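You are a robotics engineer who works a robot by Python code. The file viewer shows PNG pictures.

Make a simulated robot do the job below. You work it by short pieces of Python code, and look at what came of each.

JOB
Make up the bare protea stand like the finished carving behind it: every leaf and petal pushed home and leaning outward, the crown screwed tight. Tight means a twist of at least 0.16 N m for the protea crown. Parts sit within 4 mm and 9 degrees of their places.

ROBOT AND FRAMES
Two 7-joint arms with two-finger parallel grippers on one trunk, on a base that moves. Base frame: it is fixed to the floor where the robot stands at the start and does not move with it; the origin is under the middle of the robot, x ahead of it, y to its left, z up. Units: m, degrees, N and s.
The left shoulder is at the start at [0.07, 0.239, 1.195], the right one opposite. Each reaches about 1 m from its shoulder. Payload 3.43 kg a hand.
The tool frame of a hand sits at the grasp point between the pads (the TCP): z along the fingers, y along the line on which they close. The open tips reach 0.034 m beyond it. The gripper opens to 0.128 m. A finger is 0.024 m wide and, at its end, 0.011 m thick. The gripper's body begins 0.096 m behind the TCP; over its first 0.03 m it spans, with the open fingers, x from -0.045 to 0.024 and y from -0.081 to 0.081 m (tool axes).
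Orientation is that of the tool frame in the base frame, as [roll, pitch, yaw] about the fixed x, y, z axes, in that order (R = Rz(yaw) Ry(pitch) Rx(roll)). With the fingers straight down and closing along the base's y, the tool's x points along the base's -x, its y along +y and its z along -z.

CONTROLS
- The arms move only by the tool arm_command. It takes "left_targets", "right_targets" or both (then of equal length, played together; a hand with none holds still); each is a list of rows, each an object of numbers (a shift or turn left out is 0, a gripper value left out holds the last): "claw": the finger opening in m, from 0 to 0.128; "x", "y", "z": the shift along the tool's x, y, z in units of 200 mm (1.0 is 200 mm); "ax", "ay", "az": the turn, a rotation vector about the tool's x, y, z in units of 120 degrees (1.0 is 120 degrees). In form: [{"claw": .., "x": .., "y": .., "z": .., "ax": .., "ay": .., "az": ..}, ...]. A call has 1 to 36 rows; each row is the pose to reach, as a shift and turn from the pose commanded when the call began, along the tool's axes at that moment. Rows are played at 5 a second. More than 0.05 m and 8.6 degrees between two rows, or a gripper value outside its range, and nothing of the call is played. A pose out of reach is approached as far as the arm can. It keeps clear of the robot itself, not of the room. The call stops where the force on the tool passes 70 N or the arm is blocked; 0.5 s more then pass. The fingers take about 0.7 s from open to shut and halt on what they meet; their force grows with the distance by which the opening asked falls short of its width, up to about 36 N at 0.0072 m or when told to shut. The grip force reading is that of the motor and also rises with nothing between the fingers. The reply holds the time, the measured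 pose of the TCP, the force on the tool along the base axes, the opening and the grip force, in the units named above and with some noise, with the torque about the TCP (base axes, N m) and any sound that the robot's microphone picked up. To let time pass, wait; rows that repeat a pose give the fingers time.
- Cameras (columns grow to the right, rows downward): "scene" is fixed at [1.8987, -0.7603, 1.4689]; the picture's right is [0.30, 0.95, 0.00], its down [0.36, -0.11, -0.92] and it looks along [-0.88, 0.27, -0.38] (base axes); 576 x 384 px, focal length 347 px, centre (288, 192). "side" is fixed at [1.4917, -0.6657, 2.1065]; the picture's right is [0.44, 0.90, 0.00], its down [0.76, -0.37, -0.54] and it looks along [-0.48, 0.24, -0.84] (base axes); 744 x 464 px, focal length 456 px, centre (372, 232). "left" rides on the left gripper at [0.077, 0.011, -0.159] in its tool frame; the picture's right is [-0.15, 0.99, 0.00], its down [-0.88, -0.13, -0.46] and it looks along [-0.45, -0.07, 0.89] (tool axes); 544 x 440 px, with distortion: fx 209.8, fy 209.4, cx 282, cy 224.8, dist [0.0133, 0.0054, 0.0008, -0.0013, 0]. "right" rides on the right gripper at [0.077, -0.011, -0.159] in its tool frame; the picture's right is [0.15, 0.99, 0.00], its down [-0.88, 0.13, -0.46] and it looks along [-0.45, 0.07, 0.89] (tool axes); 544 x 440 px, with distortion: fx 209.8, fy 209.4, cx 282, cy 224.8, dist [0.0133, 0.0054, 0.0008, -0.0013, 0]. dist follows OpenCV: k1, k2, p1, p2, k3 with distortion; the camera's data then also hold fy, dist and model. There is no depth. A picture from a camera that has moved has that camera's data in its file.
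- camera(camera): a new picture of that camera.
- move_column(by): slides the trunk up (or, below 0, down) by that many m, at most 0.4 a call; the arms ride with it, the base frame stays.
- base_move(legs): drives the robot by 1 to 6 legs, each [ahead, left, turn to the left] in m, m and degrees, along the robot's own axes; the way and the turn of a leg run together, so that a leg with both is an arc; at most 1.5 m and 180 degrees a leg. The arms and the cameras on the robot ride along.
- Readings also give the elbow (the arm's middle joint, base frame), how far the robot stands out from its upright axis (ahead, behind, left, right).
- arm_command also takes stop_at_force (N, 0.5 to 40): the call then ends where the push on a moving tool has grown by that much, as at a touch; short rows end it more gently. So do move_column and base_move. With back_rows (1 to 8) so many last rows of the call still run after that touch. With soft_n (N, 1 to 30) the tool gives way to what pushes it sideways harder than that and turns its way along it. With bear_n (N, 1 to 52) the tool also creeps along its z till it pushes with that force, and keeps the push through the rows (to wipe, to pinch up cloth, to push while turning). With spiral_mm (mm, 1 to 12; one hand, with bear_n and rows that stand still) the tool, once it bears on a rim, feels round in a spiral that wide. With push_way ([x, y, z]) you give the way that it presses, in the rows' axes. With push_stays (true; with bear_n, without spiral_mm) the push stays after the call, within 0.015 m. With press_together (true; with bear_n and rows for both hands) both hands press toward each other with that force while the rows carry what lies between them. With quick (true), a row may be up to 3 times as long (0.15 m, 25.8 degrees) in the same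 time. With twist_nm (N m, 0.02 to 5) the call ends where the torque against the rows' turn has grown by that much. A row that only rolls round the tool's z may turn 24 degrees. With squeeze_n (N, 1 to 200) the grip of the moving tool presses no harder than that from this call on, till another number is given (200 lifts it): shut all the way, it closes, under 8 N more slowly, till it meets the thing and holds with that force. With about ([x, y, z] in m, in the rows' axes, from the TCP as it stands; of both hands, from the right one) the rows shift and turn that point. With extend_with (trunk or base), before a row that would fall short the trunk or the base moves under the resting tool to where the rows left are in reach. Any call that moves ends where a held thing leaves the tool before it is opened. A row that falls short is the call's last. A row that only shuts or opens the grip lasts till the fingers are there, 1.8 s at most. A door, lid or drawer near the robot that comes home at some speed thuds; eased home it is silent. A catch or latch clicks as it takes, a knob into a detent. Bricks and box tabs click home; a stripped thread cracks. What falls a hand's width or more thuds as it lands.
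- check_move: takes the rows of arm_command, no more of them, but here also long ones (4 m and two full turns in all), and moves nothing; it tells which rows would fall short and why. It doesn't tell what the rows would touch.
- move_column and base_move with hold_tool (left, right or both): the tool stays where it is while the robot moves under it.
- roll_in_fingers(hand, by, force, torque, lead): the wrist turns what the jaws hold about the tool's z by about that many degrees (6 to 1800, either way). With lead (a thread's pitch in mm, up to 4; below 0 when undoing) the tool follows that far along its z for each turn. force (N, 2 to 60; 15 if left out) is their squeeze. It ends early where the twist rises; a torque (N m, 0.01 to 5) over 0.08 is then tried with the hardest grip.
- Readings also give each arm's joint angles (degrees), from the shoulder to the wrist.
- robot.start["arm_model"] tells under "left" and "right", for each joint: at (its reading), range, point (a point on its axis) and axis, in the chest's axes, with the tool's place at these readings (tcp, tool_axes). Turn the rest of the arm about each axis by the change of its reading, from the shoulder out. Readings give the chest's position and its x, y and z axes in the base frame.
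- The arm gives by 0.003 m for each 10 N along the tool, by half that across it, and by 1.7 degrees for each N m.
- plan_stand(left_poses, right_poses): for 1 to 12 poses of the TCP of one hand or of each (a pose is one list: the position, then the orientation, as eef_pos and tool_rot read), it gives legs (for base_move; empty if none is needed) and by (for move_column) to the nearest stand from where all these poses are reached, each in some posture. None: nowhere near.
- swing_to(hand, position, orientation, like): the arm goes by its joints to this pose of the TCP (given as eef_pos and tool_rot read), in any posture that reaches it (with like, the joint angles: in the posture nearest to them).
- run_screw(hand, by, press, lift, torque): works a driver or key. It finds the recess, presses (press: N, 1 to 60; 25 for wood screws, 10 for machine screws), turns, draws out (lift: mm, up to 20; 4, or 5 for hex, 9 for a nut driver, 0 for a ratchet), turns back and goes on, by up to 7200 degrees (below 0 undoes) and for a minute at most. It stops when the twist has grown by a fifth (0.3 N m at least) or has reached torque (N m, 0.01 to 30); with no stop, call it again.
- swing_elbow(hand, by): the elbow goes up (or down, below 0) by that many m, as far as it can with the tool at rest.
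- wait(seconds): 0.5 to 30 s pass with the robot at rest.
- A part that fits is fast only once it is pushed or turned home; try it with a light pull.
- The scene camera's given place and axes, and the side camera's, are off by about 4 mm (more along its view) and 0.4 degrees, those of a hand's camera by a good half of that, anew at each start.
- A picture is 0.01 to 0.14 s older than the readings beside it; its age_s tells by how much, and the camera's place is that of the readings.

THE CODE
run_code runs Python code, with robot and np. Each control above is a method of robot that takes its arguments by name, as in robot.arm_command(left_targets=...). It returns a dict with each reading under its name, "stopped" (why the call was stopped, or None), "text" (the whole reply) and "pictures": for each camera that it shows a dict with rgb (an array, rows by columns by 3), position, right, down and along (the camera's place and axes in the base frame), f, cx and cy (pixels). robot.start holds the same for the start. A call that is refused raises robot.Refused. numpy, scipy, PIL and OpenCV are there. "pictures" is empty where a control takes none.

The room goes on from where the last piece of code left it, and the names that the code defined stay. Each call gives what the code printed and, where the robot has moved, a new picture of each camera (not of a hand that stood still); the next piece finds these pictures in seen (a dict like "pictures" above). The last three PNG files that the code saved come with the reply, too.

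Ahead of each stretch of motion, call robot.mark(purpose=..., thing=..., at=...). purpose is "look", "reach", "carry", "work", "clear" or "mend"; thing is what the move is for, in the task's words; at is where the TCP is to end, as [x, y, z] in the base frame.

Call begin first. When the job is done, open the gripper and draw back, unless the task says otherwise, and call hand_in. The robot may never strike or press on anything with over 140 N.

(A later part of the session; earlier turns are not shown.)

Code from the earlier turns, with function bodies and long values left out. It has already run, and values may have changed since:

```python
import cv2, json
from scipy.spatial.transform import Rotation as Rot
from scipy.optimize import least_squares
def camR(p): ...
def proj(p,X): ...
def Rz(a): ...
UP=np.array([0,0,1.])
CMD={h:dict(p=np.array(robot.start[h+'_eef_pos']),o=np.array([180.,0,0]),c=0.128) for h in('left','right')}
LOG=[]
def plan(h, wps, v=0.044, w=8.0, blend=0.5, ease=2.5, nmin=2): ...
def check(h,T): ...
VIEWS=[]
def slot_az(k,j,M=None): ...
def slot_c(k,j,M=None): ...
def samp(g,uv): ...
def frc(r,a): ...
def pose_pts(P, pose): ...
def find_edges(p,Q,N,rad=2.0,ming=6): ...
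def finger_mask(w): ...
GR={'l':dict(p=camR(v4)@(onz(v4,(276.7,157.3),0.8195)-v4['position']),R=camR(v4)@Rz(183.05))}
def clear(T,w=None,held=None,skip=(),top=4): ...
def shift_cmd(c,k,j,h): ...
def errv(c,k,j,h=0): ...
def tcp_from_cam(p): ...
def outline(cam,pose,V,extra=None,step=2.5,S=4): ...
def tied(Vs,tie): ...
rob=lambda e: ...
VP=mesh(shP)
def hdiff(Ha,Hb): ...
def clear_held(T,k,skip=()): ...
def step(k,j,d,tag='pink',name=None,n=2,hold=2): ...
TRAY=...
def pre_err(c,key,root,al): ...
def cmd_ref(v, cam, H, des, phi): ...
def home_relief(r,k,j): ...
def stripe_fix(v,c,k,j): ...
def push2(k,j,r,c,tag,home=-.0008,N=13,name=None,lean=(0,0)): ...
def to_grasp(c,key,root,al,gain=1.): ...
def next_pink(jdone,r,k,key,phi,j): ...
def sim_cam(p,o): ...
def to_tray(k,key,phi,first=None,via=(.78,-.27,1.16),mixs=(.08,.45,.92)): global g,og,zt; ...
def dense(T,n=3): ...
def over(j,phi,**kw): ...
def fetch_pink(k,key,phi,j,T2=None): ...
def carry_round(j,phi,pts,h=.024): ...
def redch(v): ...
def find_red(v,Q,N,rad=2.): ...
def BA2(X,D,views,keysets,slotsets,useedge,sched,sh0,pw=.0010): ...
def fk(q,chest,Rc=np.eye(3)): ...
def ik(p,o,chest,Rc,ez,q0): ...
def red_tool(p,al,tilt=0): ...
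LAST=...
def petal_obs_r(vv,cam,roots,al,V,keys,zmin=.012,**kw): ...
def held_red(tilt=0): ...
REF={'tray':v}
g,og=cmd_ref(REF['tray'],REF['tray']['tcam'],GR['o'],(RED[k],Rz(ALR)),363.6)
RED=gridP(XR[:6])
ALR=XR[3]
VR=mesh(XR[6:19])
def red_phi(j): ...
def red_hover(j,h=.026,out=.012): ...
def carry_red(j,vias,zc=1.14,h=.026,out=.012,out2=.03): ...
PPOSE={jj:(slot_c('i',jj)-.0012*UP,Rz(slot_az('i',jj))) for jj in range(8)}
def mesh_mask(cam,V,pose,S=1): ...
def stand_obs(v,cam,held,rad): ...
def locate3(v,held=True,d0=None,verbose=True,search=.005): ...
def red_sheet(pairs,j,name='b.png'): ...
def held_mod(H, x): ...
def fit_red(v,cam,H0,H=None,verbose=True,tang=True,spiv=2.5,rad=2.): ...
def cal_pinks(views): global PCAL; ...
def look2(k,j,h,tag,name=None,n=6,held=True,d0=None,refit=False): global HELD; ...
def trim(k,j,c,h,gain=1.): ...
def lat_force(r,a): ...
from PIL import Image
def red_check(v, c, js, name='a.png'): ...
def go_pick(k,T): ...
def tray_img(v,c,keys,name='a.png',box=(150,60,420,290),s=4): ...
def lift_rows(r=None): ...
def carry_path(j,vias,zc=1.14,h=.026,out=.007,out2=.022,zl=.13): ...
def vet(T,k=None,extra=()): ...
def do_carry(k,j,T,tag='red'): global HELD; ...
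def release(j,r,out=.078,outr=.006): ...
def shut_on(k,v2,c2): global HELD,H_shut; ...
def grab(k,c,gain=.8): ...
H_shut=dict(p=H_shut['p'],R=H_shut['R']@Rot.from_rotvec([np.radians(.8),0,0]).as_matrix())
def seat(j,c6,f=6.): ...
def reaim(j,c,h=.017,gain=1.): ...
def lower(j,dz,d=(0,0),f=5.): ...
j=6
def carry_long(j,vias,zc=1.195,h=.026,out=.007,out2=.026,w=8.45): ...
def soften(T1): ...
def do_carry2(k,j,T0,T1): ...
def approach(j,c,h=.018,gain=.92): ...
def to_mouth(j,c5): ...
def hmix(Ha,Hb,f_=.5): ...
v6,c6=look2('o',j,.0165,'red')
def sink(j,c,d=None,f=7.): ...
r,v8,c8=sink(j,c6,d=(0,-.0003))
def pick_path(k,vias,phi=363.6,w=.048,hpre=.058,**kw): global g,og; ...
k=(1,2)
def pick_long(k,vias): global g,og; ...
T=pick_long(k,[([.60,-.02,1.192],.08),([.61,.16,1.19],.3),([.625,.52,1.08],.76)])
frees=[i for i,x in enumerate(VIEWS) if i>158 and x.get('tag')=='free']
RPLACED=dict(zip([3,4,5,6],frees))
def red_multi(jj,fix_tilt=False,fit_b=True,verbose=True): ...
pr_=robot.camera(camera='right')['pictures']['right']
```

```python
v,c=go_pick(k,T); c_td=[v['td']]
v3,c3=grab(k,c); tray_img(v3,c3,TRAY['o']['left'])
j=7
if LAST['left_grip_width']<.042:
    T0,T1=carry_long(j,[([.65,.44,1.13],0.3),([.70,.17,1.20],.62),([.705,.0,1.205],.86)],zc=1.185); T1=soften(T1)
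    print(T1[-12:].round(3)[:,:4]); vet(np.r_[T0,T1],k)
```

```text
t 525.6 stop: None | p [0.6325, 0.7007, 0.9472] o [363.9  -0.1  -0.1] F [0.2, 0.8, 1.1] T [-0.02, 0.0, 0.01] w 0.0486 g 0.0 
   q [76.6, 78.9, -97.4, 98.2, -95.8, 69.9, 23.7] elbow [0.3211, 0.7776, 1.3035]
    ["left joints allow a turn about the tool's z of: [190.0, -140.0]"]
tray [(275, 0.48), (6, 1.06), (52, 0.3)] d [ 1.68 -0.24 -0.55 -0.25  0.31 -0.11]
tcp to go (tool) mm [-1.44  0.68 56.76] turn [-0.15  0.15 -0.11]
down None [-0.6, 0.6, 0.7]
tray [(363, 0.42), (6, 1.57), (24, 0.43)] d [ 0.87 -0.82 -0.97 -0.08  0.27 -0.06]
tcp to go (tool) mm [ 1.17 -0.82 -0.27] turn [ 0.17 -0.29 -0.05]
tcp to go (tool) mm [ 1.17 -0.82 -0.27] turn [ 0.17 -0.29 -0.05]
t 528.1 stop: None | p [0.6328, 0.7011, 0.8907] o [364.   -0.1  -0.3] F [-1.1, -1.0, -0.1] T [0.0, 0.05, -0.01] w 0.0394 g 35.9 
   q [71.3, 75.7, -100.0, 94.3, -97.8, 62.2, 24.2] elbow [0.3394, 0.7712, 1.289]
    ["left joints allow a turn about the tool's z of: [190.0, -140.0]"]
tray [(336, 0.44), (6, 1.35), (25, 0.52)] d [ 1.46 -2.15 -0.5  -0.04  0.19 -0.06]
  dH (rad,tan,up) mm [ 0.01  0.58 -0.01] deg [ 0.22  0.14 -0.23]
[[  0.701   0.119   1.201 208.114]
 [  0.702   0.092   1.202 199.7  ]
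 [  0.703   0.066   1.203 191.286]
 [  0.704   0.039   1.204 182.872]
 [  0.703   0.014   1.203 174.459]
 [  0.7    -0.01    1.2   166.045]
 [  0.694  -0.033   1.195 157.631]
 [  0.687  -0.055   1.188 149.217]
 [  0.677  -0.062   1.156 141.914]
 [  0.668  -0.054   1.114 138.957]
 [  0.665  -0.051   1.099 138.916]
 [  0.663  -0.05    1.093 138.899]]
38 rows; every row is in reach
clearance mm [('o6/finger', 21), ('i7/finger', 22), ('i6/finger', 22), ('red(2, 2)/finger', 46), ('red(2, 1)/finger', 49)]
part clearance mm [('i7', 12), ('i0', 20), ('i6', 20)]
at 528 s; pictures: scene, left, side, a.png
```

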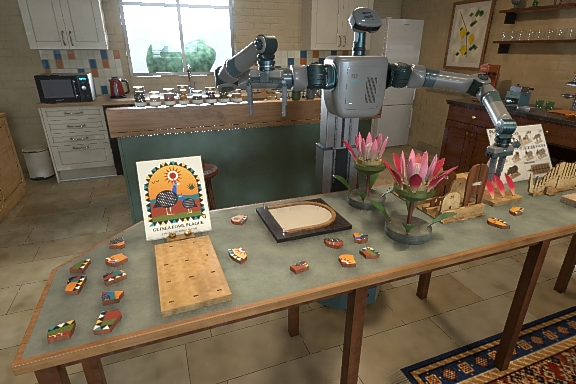

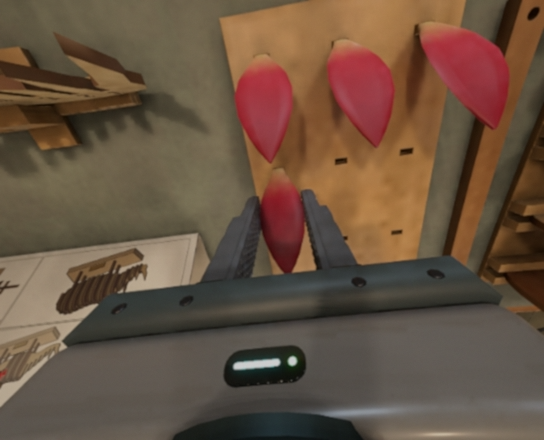

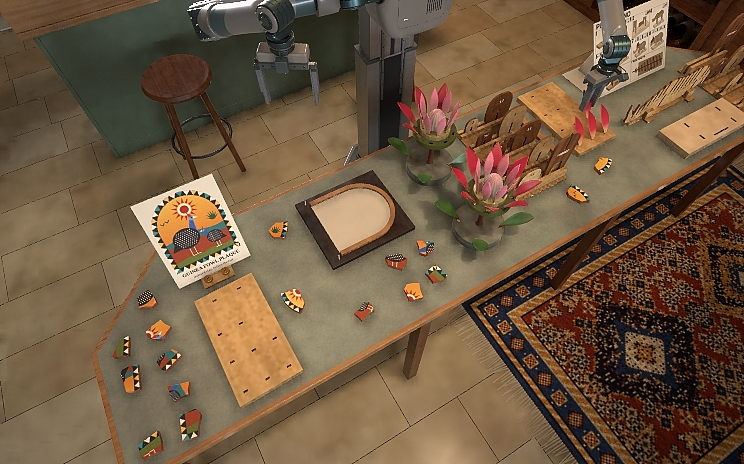

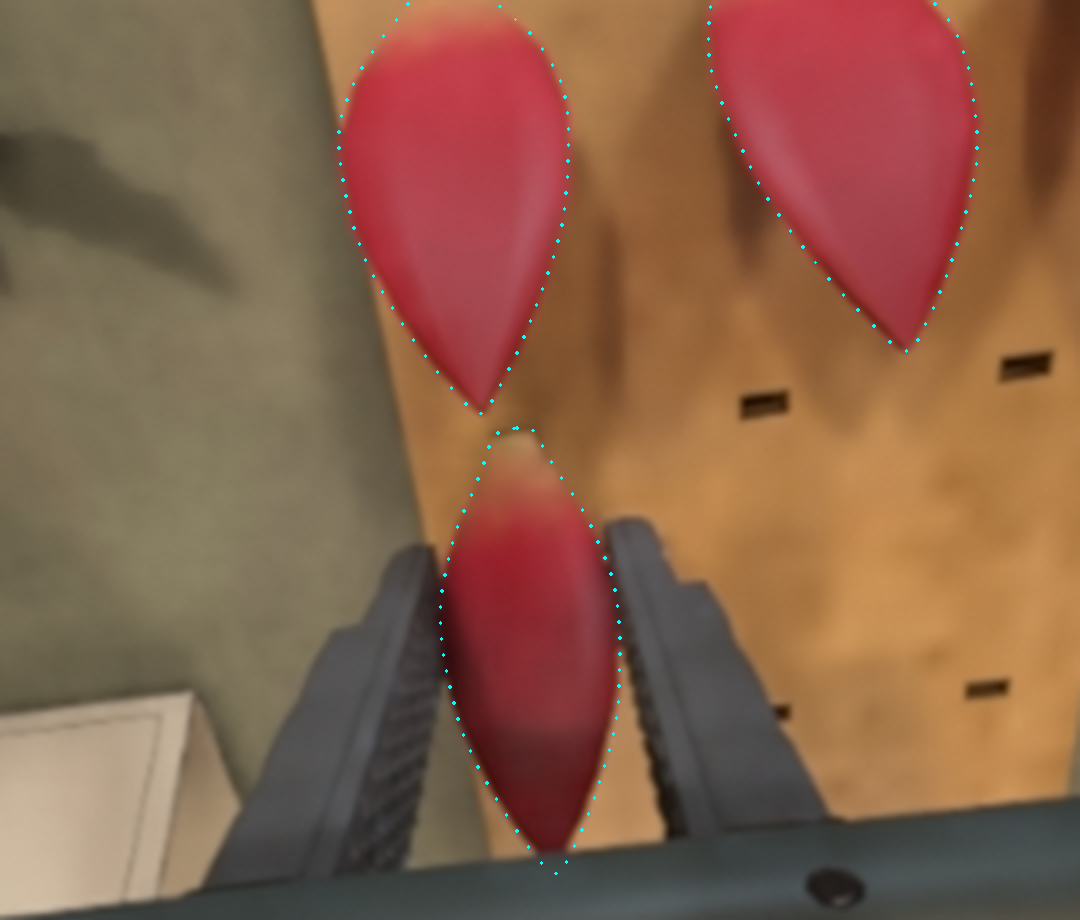

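```python
H_shut=dict(p=H_shut['p'],R=H_shut['R']@Rot.from_rotvec([np.radians(.3),0,0]).as_matrix()); HELD=H_shut
T0,T1=carry_long(j,[([.65,.44,1.13],0.3),([.70,.17,1.21],.62),([.708,-.005,1.22],.86)],zc=1.2); T1=soften(T1)
vet(np.r_[T0,T1],k); assert clear_held(dense(np.r_[T0,T1]),'o',skip=('stand',f'red{k}'))>.017
v5,c5=do_carry2(k,j,T0,T1)
```

```text
39 rows; every row is in reach
clearance mm [('o6/finger', 21), ('i7/finger', 22), ('i6/finger', 22), ('red(2, 2)/finger', 46), ('red(2, 1)/finger', 49)]
part clearance mm [('i7', 18), ('i6', 20), ('red(2, 2)', 23)]
part clearance mm [('i7', 18), ('i6', 20), ('red(2, 2)', 23)]
t 537.6 stop: None | p [0.6637, -0.0474, 1.0929] o [138.9  -0.2  -0.3] F [-0.5, -0.5, 0.8] T [-0.01, 0.04, -0.01] w 0.0394 g 36.1 
   q [87.4, -5.5, -88.0, 87.5, -92.5, 91.9, -128.9] elbow [0.6403, 0.2929, 1.32]
    ["left joints allow a turn about the tool's z of: [40.0, -300.0]"]
stand: slot pts 20 med 0.09 pink pts 131 med 0.19 b [-0.23  0.31] d [-0.07 -0.26 -0.43 -0.31 -0.38  0.04]
  red 51 med 0.22 tang 4 [ 0.5 -0.  -0.1 -0.1] x [-0.31  0.02 -0.34  0.28 -0.17 -0.17] tip moved [-0.12  0.41 -0.42]
  dH (rad,tan,up) mm [-0.16  0.35 -0.42] deg [ 0.28 -0.17 -0.17]
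  to go (rad,tan,up) mm [-5.59 -1.16  1.53] turn [-0.54  0.19  0.03]
at 538 s; pictures: scene, left, side, x.png, b.png
```

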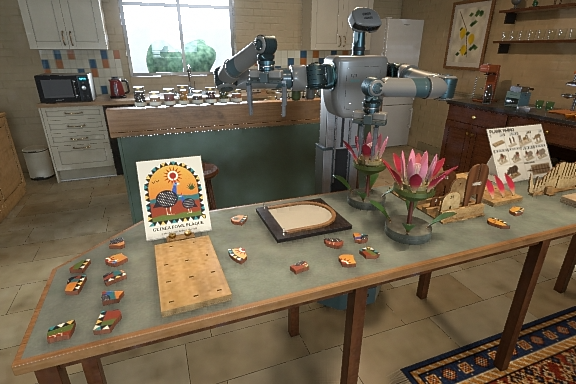

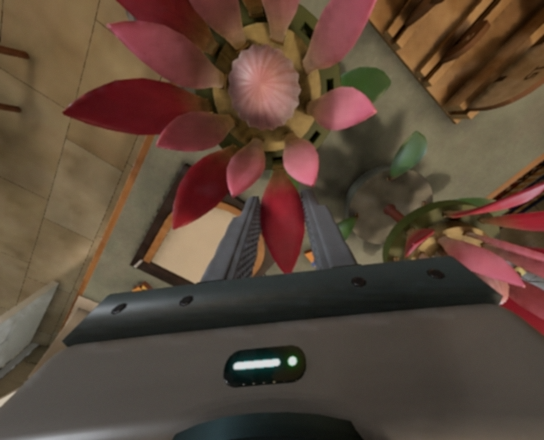

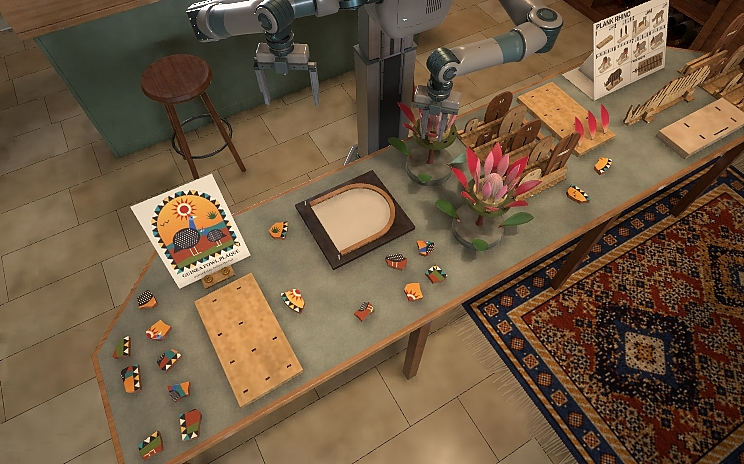

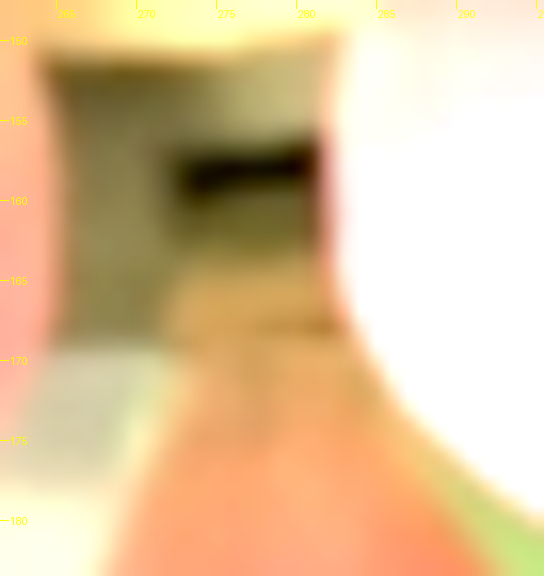

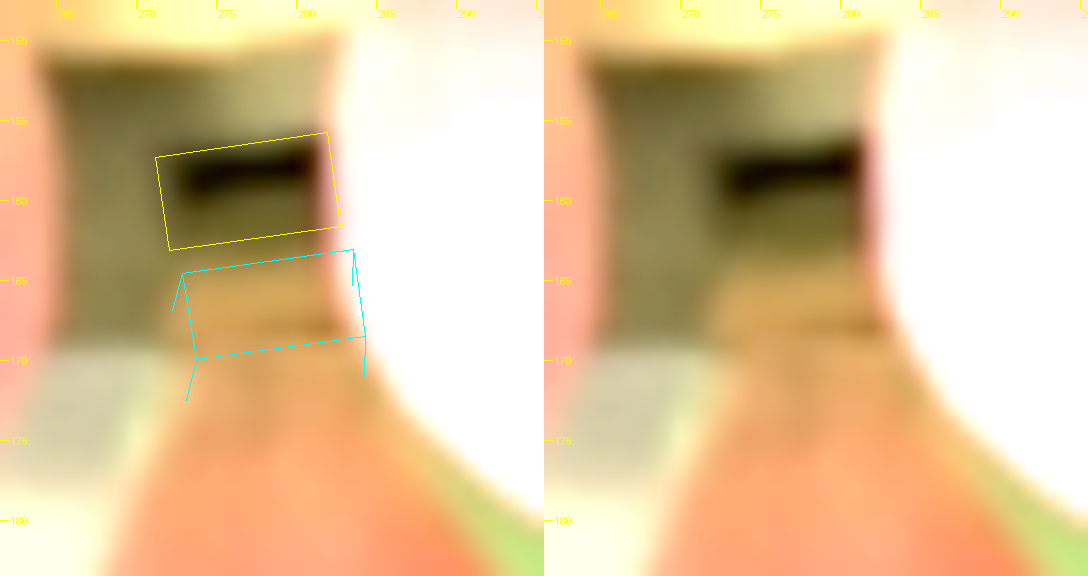

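```python
H5=HELD; HELD=hmix(H_shut,H5)
v6,c6=to_mouth(j,c5)
def aim_in(j,v6,c6):
    robot.mark(purpose='work',thing='red petal',at=[float(x) for x in shift_cmd(c6,'o',j,-.0025)])
    e=errv(c6,'o',j)
    if np.abs(e[:2]).max()>.0006 or -e[2]>.018:
        r=trim('o',j,c6,min(.0165,-e[2]-.0005),gain=.9); frc(r,slot_az('o',j))
        v6,c6=look2('o',j,.0165,'red'); Hn=fit_red(v6,c6,H_shut); hdiff(Hn,HELD); red_sheet([(v6,c6)],j)
    return v6,c6
v6,c6=aim_in(j,v6,c6)
```

```text
F(rad,tan,up) [-0.7  0.  -0.2] T [-0.02 -0.02  0.  ]
stand: slot pts 19 med 0.13 pink pts 130 med 0.24 b [-0.23  0.24] d [ 0.37 -0.86  1.6  -0.25 -0.32  0.08]
  red 44 med 0.22 tang 0 [] x [-0.25 -0.06 -0.24  0.11 -1.48  0.  ] tip moved [ 1.41  0.06 -0.95]
  to go (rad,tan,up) mm [-1.13  0.1  -0.01] turn [-0.45  0.12  0.01]
  red 44 med 0.23 tang 6 [ 0.  -0.  -0.1 -0.   0.1  0.1] x [-0.3  -0.   -0.29  0.41 -0.18 -0.15] tip moved [-0.09  0.53 -0.37]
  dH (rad,tan,up) mm [-0.06  0.26 -0.16] deg [ 0.27 -0.1  -0.07]
F(rad,tan,up) [ 0.2  0.3 -0.1] T [-0.04 -0.    0.  ]
stand: slot pts 19 med 0.09 pink pts 131 med 0.24 b [-0.21  0.23] d [-0.24 -0.38  0.3  -0.23 -0.4   0.06]
  red 41 med 0.19 tang 0 [] x [-0.31  0.01 -0.32  0.09 -0.93 -0.01] tip moved [ 0.73  0.12 -0.78]
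  to go (rad,tan,up) mm [-0.32 -0.78 -0.42] turn [-0.43  0.13  0.01]
  red 40 med 0.21 tang 5 [ 0.  -0.  -0.  -0.   0.1] x [-0.36  0.02 -0.37  0.24 -0.33 -0.09] tip moved [ 0.01  0.33 -0.53]
  dH (rad,tan,up) mm [ 0.01  0.1  -0.32] deg [ 0.1  -0.24 -0.01]
at 539 s; pictures: scene, left, side, x.png, b.png
```

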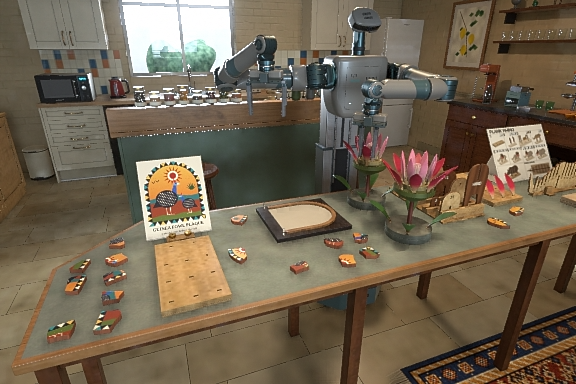

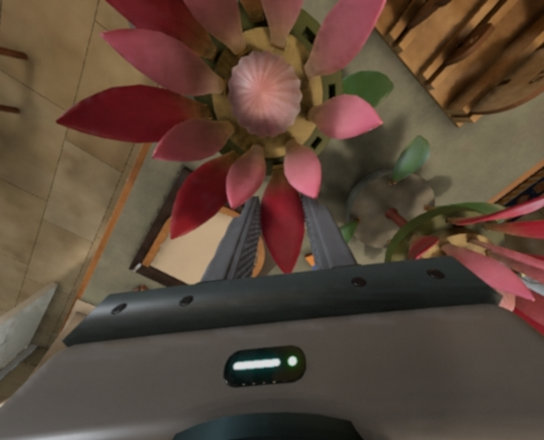

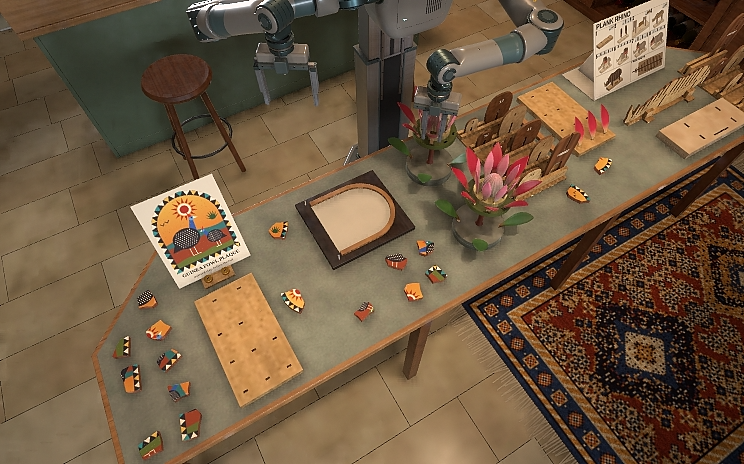

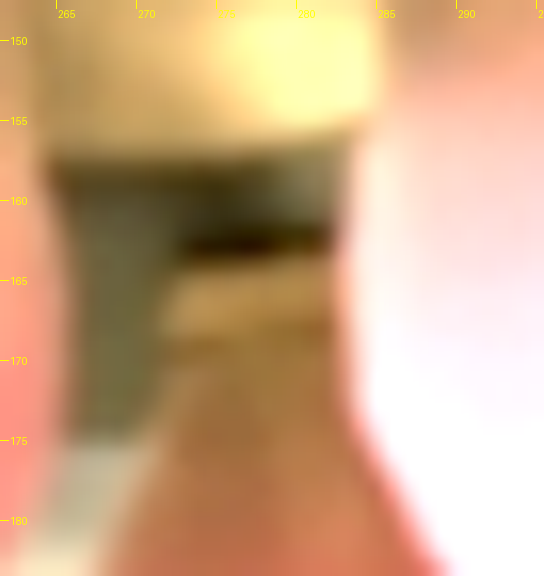

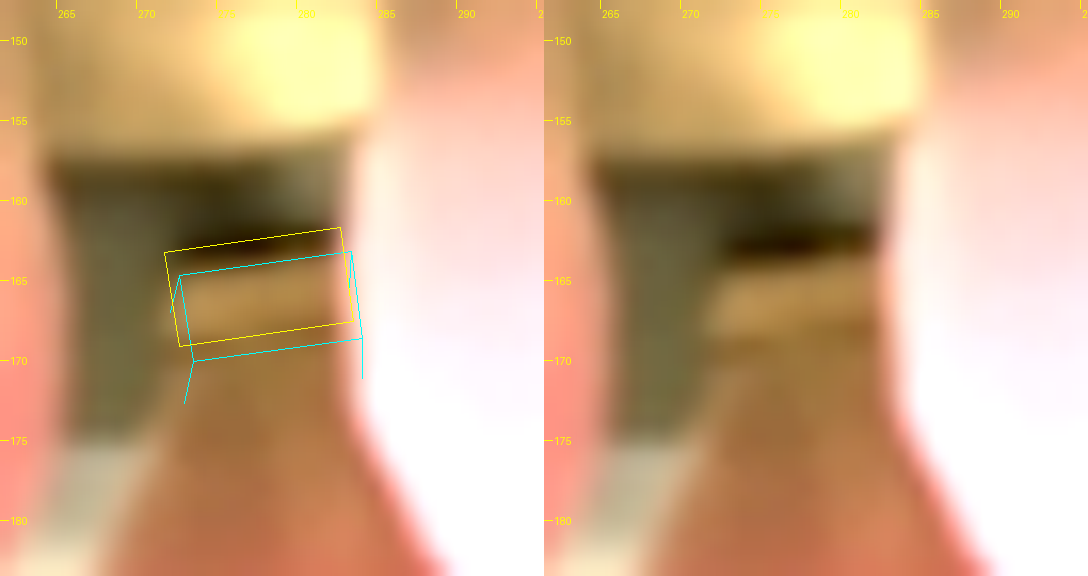

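```python
r,v8,c8=sink(j,c6,d=(-.0002,-.00055))
```

```text
lower:  F(rad,tan,up) [-0.9  0.3 -1.1] T [-0.    0.08 -0.01]
stand: slot pts 21 med 0.09 pink pts 132 med 0.27 b [-0.19  0.24] d [-0.29 -2.43  1.51 -0.28 -0.39 -0.05]
  red 36 med 0.2 tang 0 [] x [-0.4   0.01 -0.36  0.01  0.28 -0.01] tip moved [-0.71  0.02 -0.22]
  to go (rad,tan,up) mm [ 0.71  0.47 -4.7 ] turn [-0.37  0.09  0.07]
push:  w 0.0394 F(rad,tan,up) [ 4.9  0.5 15. ] T [ 0.07 -0.1  -0.03]
stand: slot pts 24 med 0.09 pink pts 133 med 0.29 b [-0.18  0.15] d [-0.17 -1.38  0.56 -0.38 -0.38 -0.14]
  red 36 med 0.17 tang 0 [] x [-0.41 -0.03 -0.33 -0.08  0.82  0.03] tip moved [-1.33 -0.14  0.08]
  to go (rad,tan,up) mm [-0.2   0.15  0.93] turn [-0.53  0.73  0.15]
[0.6596, -0.0447, 1.0658]
at 542 s; pictures: scene, left, side, x.png, b.png
```

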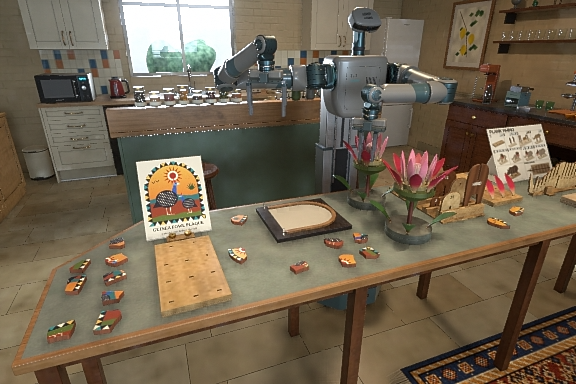

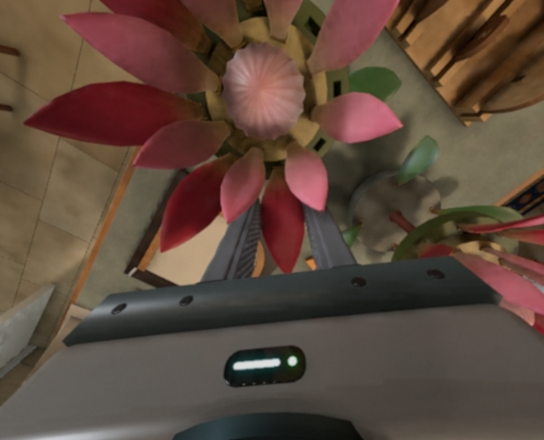

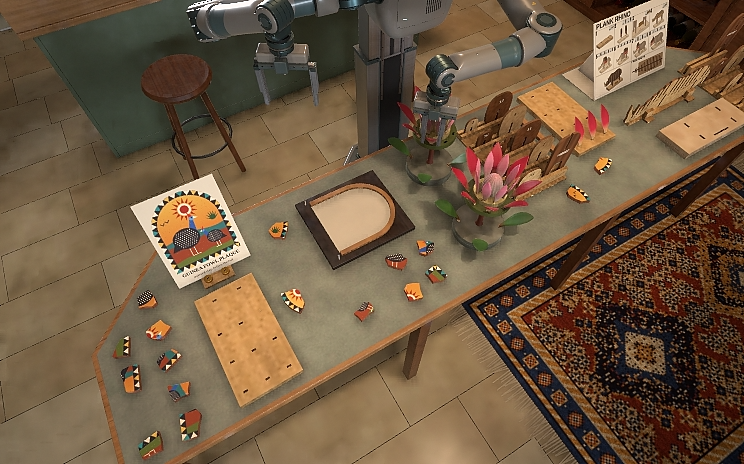

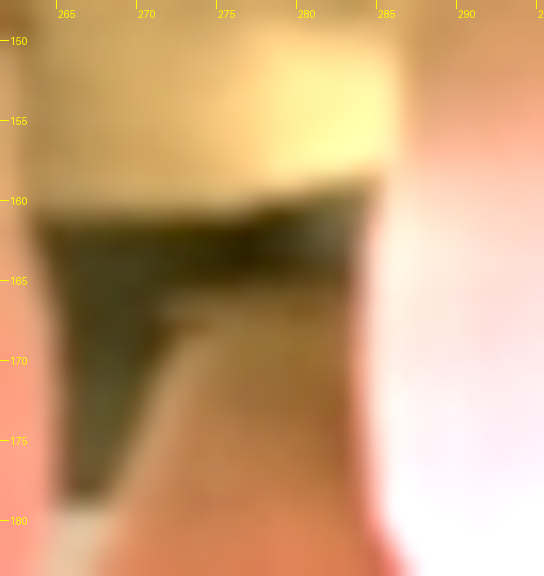

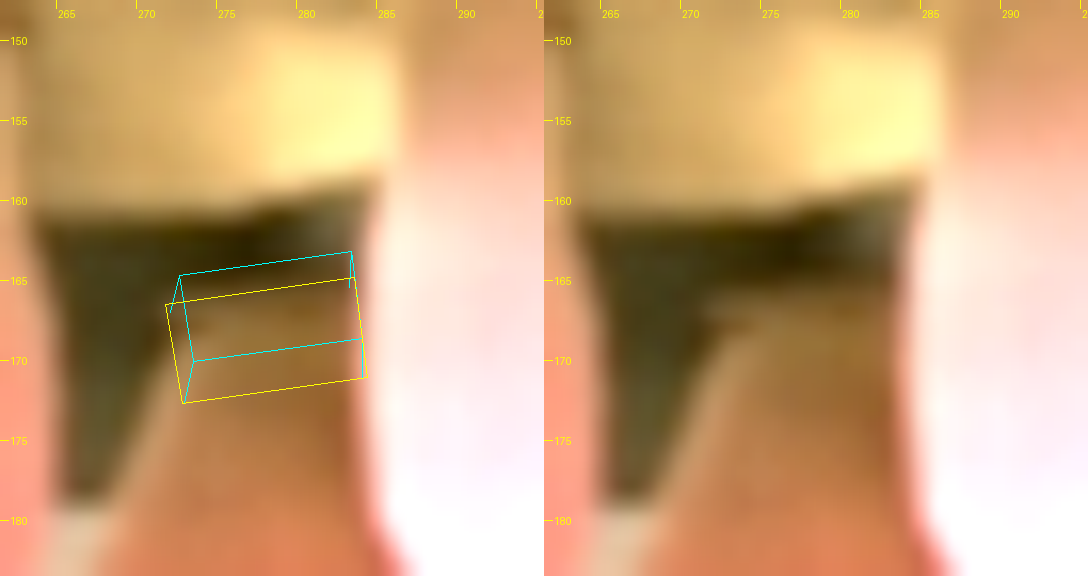

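```python
r,v9,c9=step('o',j,[-.0005,0,-.0025],tag='red',n=1,hold=1)
print(r['left_eef_pos']); red_sheet([(v8,c8),(v9,c9)],j)
for x in VIEWS[154:]:
    if 'fit' in x and x['w']<.045: t_,_=tcp_from_cam(x['fit']); print(x['tag'],t_.round(4),end=' | ')
```

```text
step: None [0. 0. 0.] F(rad,tan,up) [ 7.2  0.1 18.5] T [ 0.01 -0.13  0.  ]
stand: slot pts 25 med 0.09 pink pts 133 med 0.28 b [-0.18  0.19] d [-1.37 -0.58  0.32 -0.3  -0.41 -0.08]
  red 37 med 0.19 tang 0 [] x [-0.42 -0.06 -0.33 -0.11  1.11  0.04] tip moved [-1.65 -0.21  0.24]
  to go (rad,tan,up) mm [-0.88  0.19  1.37] turn [-0.39  0.91  0.11]
[0.66, -0.0449, 1.0654]
red over [0.5147 0.0787 1.0933] | red [0.5229 0.0756 1.0885] | red [0.5231 0.0741 1.0857] | red [0.5223 0.0747 1.0748] | red [0.5232 0.0733 1.0667] | red [0.4908 0.0064 1.0959] | red [0.5016 0.0081 1.0857] | red [0.5031 0.0081 1.0801] | red [0.5014 0.008  1.0795] | red [0.5018 0.008  1.0765] | red [0.5015 0.0086 1.0646] | red [0.5012 0.0084 1.0643] | red [ 0.5267 -0.0605  1.0966] | red [ 0.5298 -0.0555  1.0868] | red [ 0.5321 -0.0563  1.0827] | red [ 0.5305 -0.0549  1.0868] | red [ 0.5303 -0.0545  1.0828] | red [ 0.5298 -0.055   1.0744] | red [ 0.5296 -0.0546  1.0658] | red [ 0.5989 -0.0813  1.0934] | red [ 0.5965 -0.0773  1.0873] | red [ 0.5969 -0.0757  1.0833] | red [ 0.5964 -0.0762  1.0725] | red [ 0.5959 -0.0762  1.0654] | red [ 0.6643 -0.0495  1.0933] | red [ 0.6601 -0.0474  1.0866] | red [ 0.6601 -0.0462  1.0855] | red [ 0.6586 -0.0464  1.0733] | red [ 0.6587 -0.0465  1.068 ] | red [ 0.6592 -0.0467  1.0676] |
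at 542 s; pictures: scene, side, x.png, b.png
```

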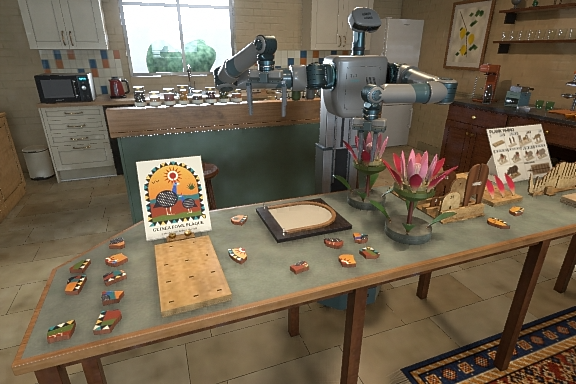

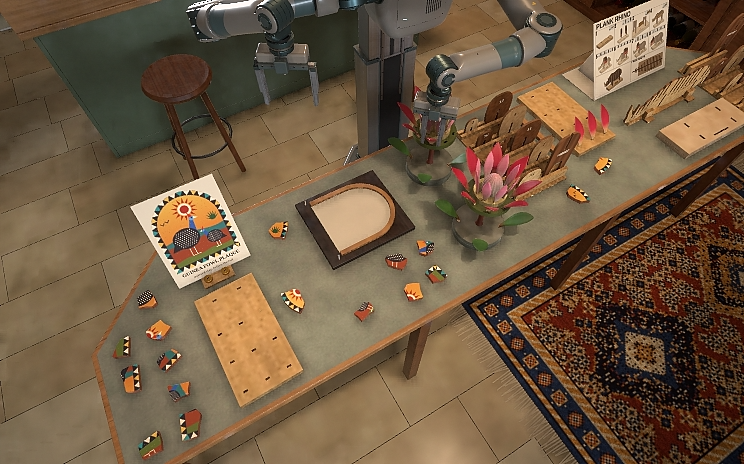

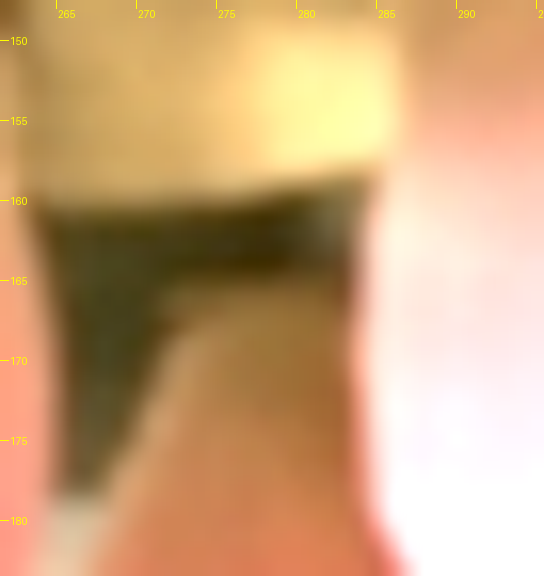

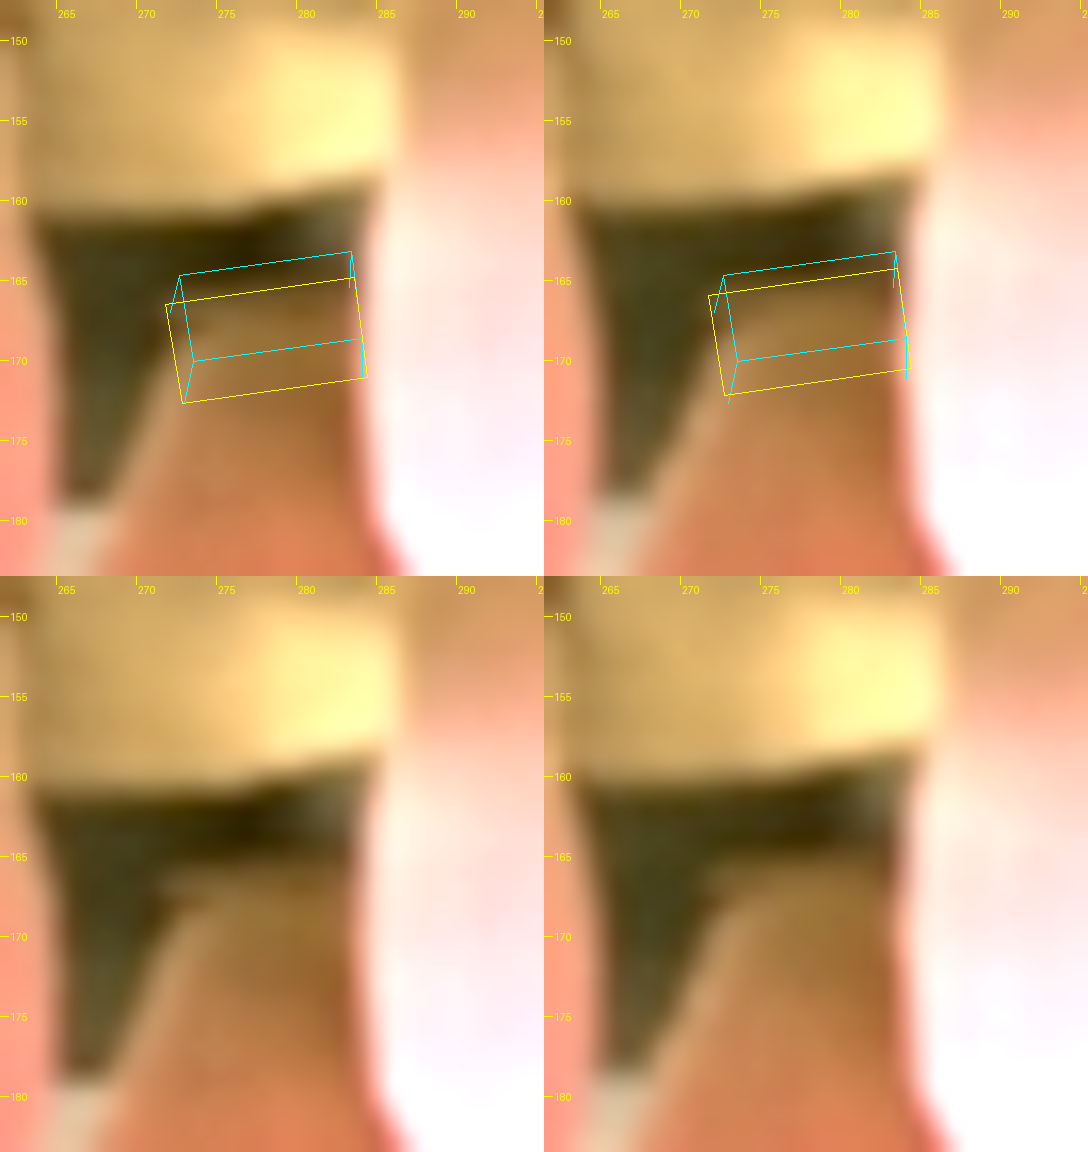

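```python
for x in LOG:
    if 'left_force' in x and x['left_grasp_force']>5 and (abs(x['left_force'][2])>2.5):
        ex=[l for l in x['text'].split('\n') if not l.startswith(('time','left','right','trunk','robot x','stands','chest','stopped'))]
        print(x['time'],x['left_eef_pos'],x['left_force'],x['left_grip_width'],(x['stopped'] or '')[:16],str(ex)[:150] if ex else '')
```

```text
22.2 [0.4959, 0.0969, 0.9133] [1.1, 3.4, 3.4] 0.0474  
23.7 [0.4957, 0.0976, 0.9081] [-2.2, 2.8, 7.9] 0.0474  
25.1 [0.4961, 0.097, 0.9086] [-4.7, 5.6, 12.6] 0.0474  
26.3 [0.4959, 0.0963, 0.9063] [-6.5, 9.0, 17.7] 0.0474  
27.7 [0.4968, 0.0962, 0.9119] [3.0, -1.6, -3.8] 0.0474  
28.7 [0.4964, 0.0976, 0.9072] [-1.8, 4.4, 8.9] 0.0474  
49.3 [0.6763, 0.1092, 0.9066] [3.5, 7.9, 12.9] 0.0473  
80.1 [0.6897, -0.0706, 0.9146] [2.3, -1.5, 3.2] 0.0473 stopped in row 7 
86.3 [0.684, -0.0674, 0.9092] [4.2, -3.8, 13.0] 0.0473  
115.5 [0.5074, -0.0816, 0.9039] [-7.9, -6.3, 16.8] 0.0471  
125.0 [0.858, -0.731, 0.8637] [0.2, -0.1, 3.2] 0.057  
140.0 [0.5913, 0.0138, 1.0605] [2.3, -1.7, 3.3] 0.0575  
227.0 [0.5289, 0.033, 1.1131] [1.6, -0.9, 4.0] 0.0048  
245.6 [0.5293, 0.0305, 1.0984] [2.1, 3.7, 8.9] 0.0048  ['the left tool went since the first touch: [0.0008, -0.0022, -0.0028]']
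246.4 [0.529, 0.0307, 1.0983] [1.7, 1.9, 14.6] 0.0048  
273.3 [0.533, -0.0144, 1.0989] [-0.7, 1.2, 12.5] 0.0047  
274.1 [0.5328, -0.0135, 1.0988] [-1.3, 1.0, 19.8] 0.0047  
296.0 [0.5698, -0.0481, 1.0975] [-0.2, 1.3, 18.7] 0.0045  
318.6 [0.6217, -0.0418, 1.0961] [-0.1, 1.0, 15.7] 0.0046  
341.7 [0.6524, -0.0029, 1.0999] [-0.9, 0.3, 12.3] 0.0046  
365.0 [0.5659, 0.0728, 1.0985] [0.9, 1.1, 10.9] 0.0045  
365.6 [0.5657, 0.0728, 1.0985] [1.3, 1.7, 16.2] 0.0045  
389.3 [0.6116, 0.0749, 1.0977] [0.0, 1.1, 14.0] 0.0048  
415.1 [0.6494, 0.0423, 1.0992] [-0.2, 0.5, 11.0] 0.0043  
415.7 [0.6497, 0.0424, 1.099] [-0.2, 1.4, 16.4] 0.0043  
443.6 [0.5239, 0.0732, 1.0658] [-4.5, 5.7, 17.8] 0.0395  
465.5 [0.5035, 0.0093, 1.0639] [-1.1, 0.4, 11.3] 0.0395  
466.0 [0.5032, 0.0092, 1.0637] [-4.1, 1.1, 14.3] 0.0395  
489.5 [0.5306, -0.0531, 1.0645] [-0.1, -4.4, 13.7] 0.0397  
514.6 [0.5961, -0.0727, 1.0649] [0.7, -3.3, 15.2] 0.0394  
541.8 [0.6596, -0.0447, 1.0658] [4.0, -2.9, 15.0] 0.0394  
542.3 [0.66, -0.0449, 1.0654] [5.5, -4.7, 18.5] 0.0394
at 542 s; pictures: none, as the robot has not moved
```

```python
vf,cf=release(j,r,out=.105,outr=.004); RPLACED[j]=len(VIEWS)-1
red_multi(7); red_multi(7,True); red_multi(6)
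k=(2,2)
T=pick_long(k,[([.68,.02,1.185],.1),([.70,.18,1.175],.32),([.72,.52,1.08],.76)])
print(len(T),g.round(4),og.round(2)); print(check('left',T)); clear(dense(T),top=6,skip=(f'red{k}',))
print([ (kk,RED[kk].round(3)) for kk in TRAY['o']['left']])
```

```text
clearance mm [('o7/finger', 3), ('o6/finger', 8), ('i7/finger', 12)]
F(rad,tan,up) [-0.4 -0.3 -0.7] T [-0.01  0.    0.  ]
stand: slot pts 11 med 0.08 pink pts 97 med 0.22 b [-0.26  0.27] d [ 0.01 -0.53  0.63 -0.18 -0.29  0.03]

 red 4 pts 37 height off home mm 2.8 tilt (side,out) deg [ 0.1 -1.7]
 red 5 pts 64 height off home mm -1.4 tilt (side,out) deg [0.3 0.7]
 red 6 pts 55 height off home mm -1.0 tilt (side,out) deg [0.6 0.6]
 red 7 pts 57 height off home mm -1.1 tilt (side,out) deg [-0.   0.2]
red 7 views 1 z -2.0±3.0 side -0.3 out 0.6±1.2  dr -0.00 dt 0.24 yaw -0.5 b 0.01 cost 20.6
red 7 views 1 z -0.7±1.4 side -0.3 out 0.0±0.0  dr 0.00 dt 0.23 yaw -0.4 b 0.01 cost 20.6
red 6 views 8 z 1.7±0.7 side 0.6 out -0.8±0.8  dr 0.07 dt 0.01 yaw 0.3 b -0.13 cost 30.4
30 [0.7254 0.7041 0.89  ] [363.72  -0.16   0.08]
every row is in reach
clearance mm [('i7/finger', 20), ('i6/finger', 22), ('red(2, 1)/finger', 23), ('i0/finger', 32), ('o7/finger', 56), ('i5/finger', 60)]
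[((2, 0), array([0.764, 0.576, 0.824])), ((2, 1), array([0.76 , 0.642, 0.824])), ((2, 2), array([0.756, 0.707, 0.824]))]
at 545 s; pictures: scene, left, side, a.png
```

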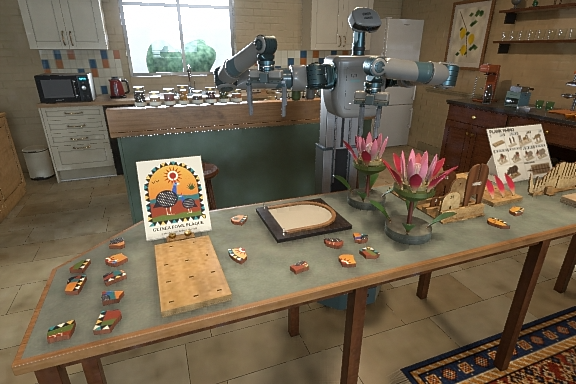

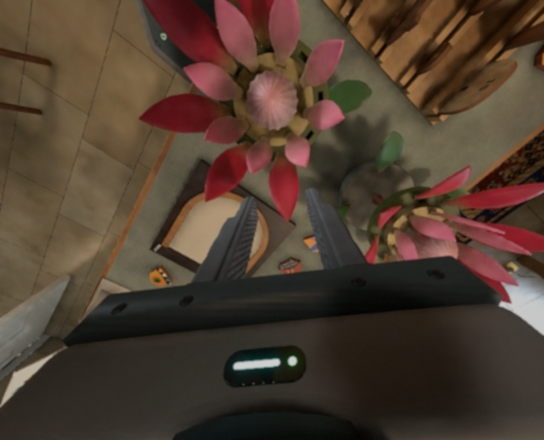

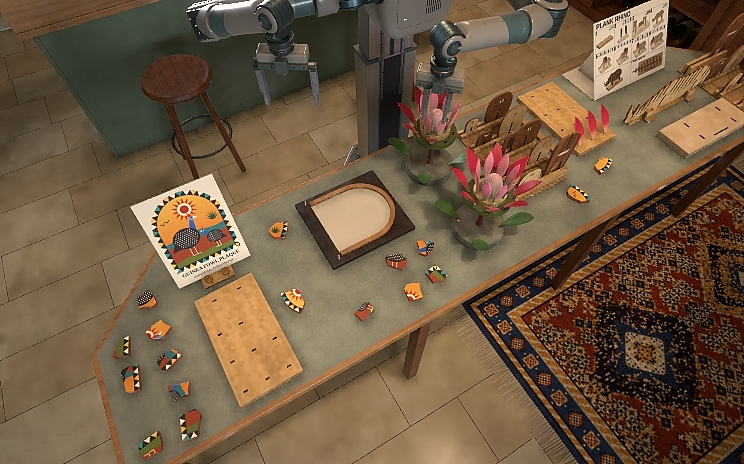

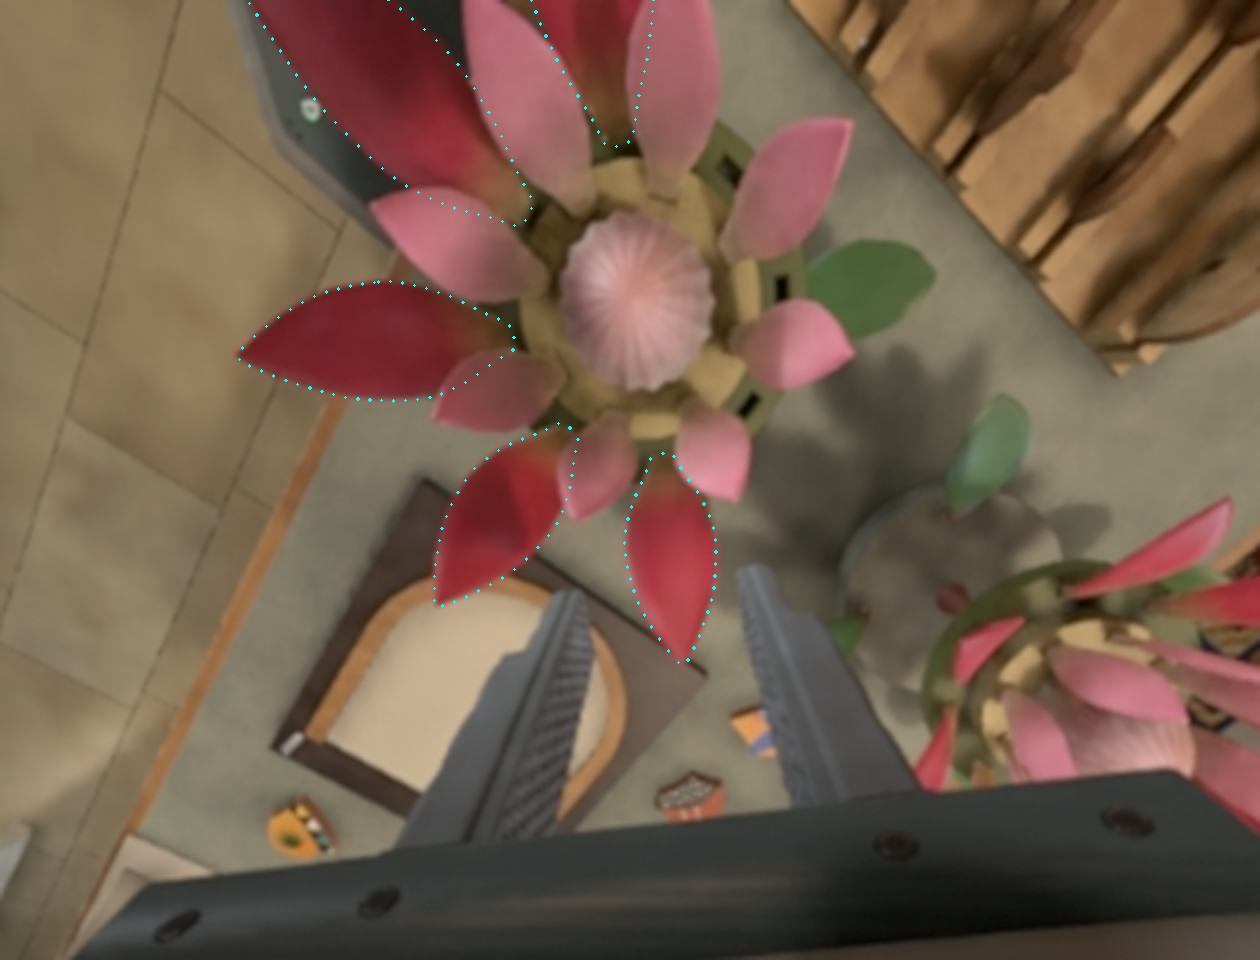

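```python
v,c=go_pick(k,T); c_td=[v['td']]
e=pre_err(c,'o',RED[k],ALR)
if np.abs(e[:2]).max()<.004:
    v3,c3=grab(k,c); tray_img(v3,c3,TRAY['o']['left'])
else: tray_img(v,c,TRAY['o']['left'])
j=0
if LAST['left_grip_width']<.042:
    T=carry_path(j,[([.73,.45,1.12],0.35),([.725,.17,1.195],.8)],zc=1.18,out2=.026)
    print(T[-12:].round(3)[:,:4]); vet(T,k)
```

```text
t 551.7 stop: None | p [0.7262, 0.7039, 0.9496] o [363.7  -0.2  -0.2] F [0.3, 0.7, -0.1] T [-0.03, 0.04, 0.0] w 0.0486 g 0.0 
   q [72.7, 67.0, -88.9, 80.2, -94.5, 74.1, 16.8] elbow [0.4, 0.7429, 1.2798]
    ["left joints allow a turn about the tool's z of: [180.0, -150.0]"]
tray [(176, 0.4), (2, 0.52), (16, 0.29)] d [ 0.78 -0.3  -0.33 -0.13 -0.   -0.  ]
tcp to go (tool) mm [ 0.5  -0.95 58.4 ] turn [ 0.05  0.06 -0.07]
tcp to go (tool) mm [ 0.5  -0.95 58.4 ] turn [ 0.05  0.06 -0.07]
down None [-1.4, 0.0, 0.1]
tray [(205, 0.34), (2, 0.76), (8, 0.2)] d [ 0.24 -0.2   0.14 -0.14  0.02  0.06]
tcp to go (tool) mm [-0.07  0.06  1.34] turn [ 0.01 -0.04 -0.08]
tcp to go (tool) mm [-0.07  0.06  1.34] turn [ 0.01 -0.04 -0.08]
t 554.5 stop: None | p [0.7276, 0.707, 0.8891] o [363.9  -0.1  -0.4] F [-0.2, 1.2, 2.5] T [0.12, -0.04, 0.06] w 0.0393 g 35.7 
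   q [69.0, 64.2, -91.9, 75.7, -94.5, 67.6, 15.7] elbow [0.4131, 0.7371, 1.2608]
    ["left joints allow a turn about the tool's z of: [180.0, -150.0]"]
tray [(180, 0.34), (2, 0.71), (7, 0.34)] d [ 1.06 -0.04 -0.76 -0.15  0.02  0.01]
  dH (rad,tan,up) mm [ 0.31  0.44 -1.17] deg [ 0.36 -0.11 -0.21]
[[  0.727   0.264   1.17  247.025]
 [  0.726   0.237   1.177 239.147]
 [  0.726   0.21    1.184 231.268]
 [  0.725   0.181   1.188 223.389]
 [  0.723   0.151   1.19  215.511]
 [  0.722   0.12    1.19  207.632]
 [  0.719   0.088   1.187 199.754]
 [  0.717   0.056   1.183 191.875]
 [  0.71    0.026   1.165 184.69 ]
 [  0.7     0.022   1.13  183.813]
 [  0.693   0.022   1.106 183.813]
 [  0.689   0.021   1.094 183.813]]
33 rows; every row is in reach
clearance mm [('red(2, 1)/finger', 10), ('o7/finger', 23), ('i0/finger', 23), ('i7/finger', 23), ('i1/finger', 52)]
part clearance mm [('i0', 22), ('i7', 23), ('red(2, 1)', 27)]
at 555 s; pictures: scene, left, side, a.png
```

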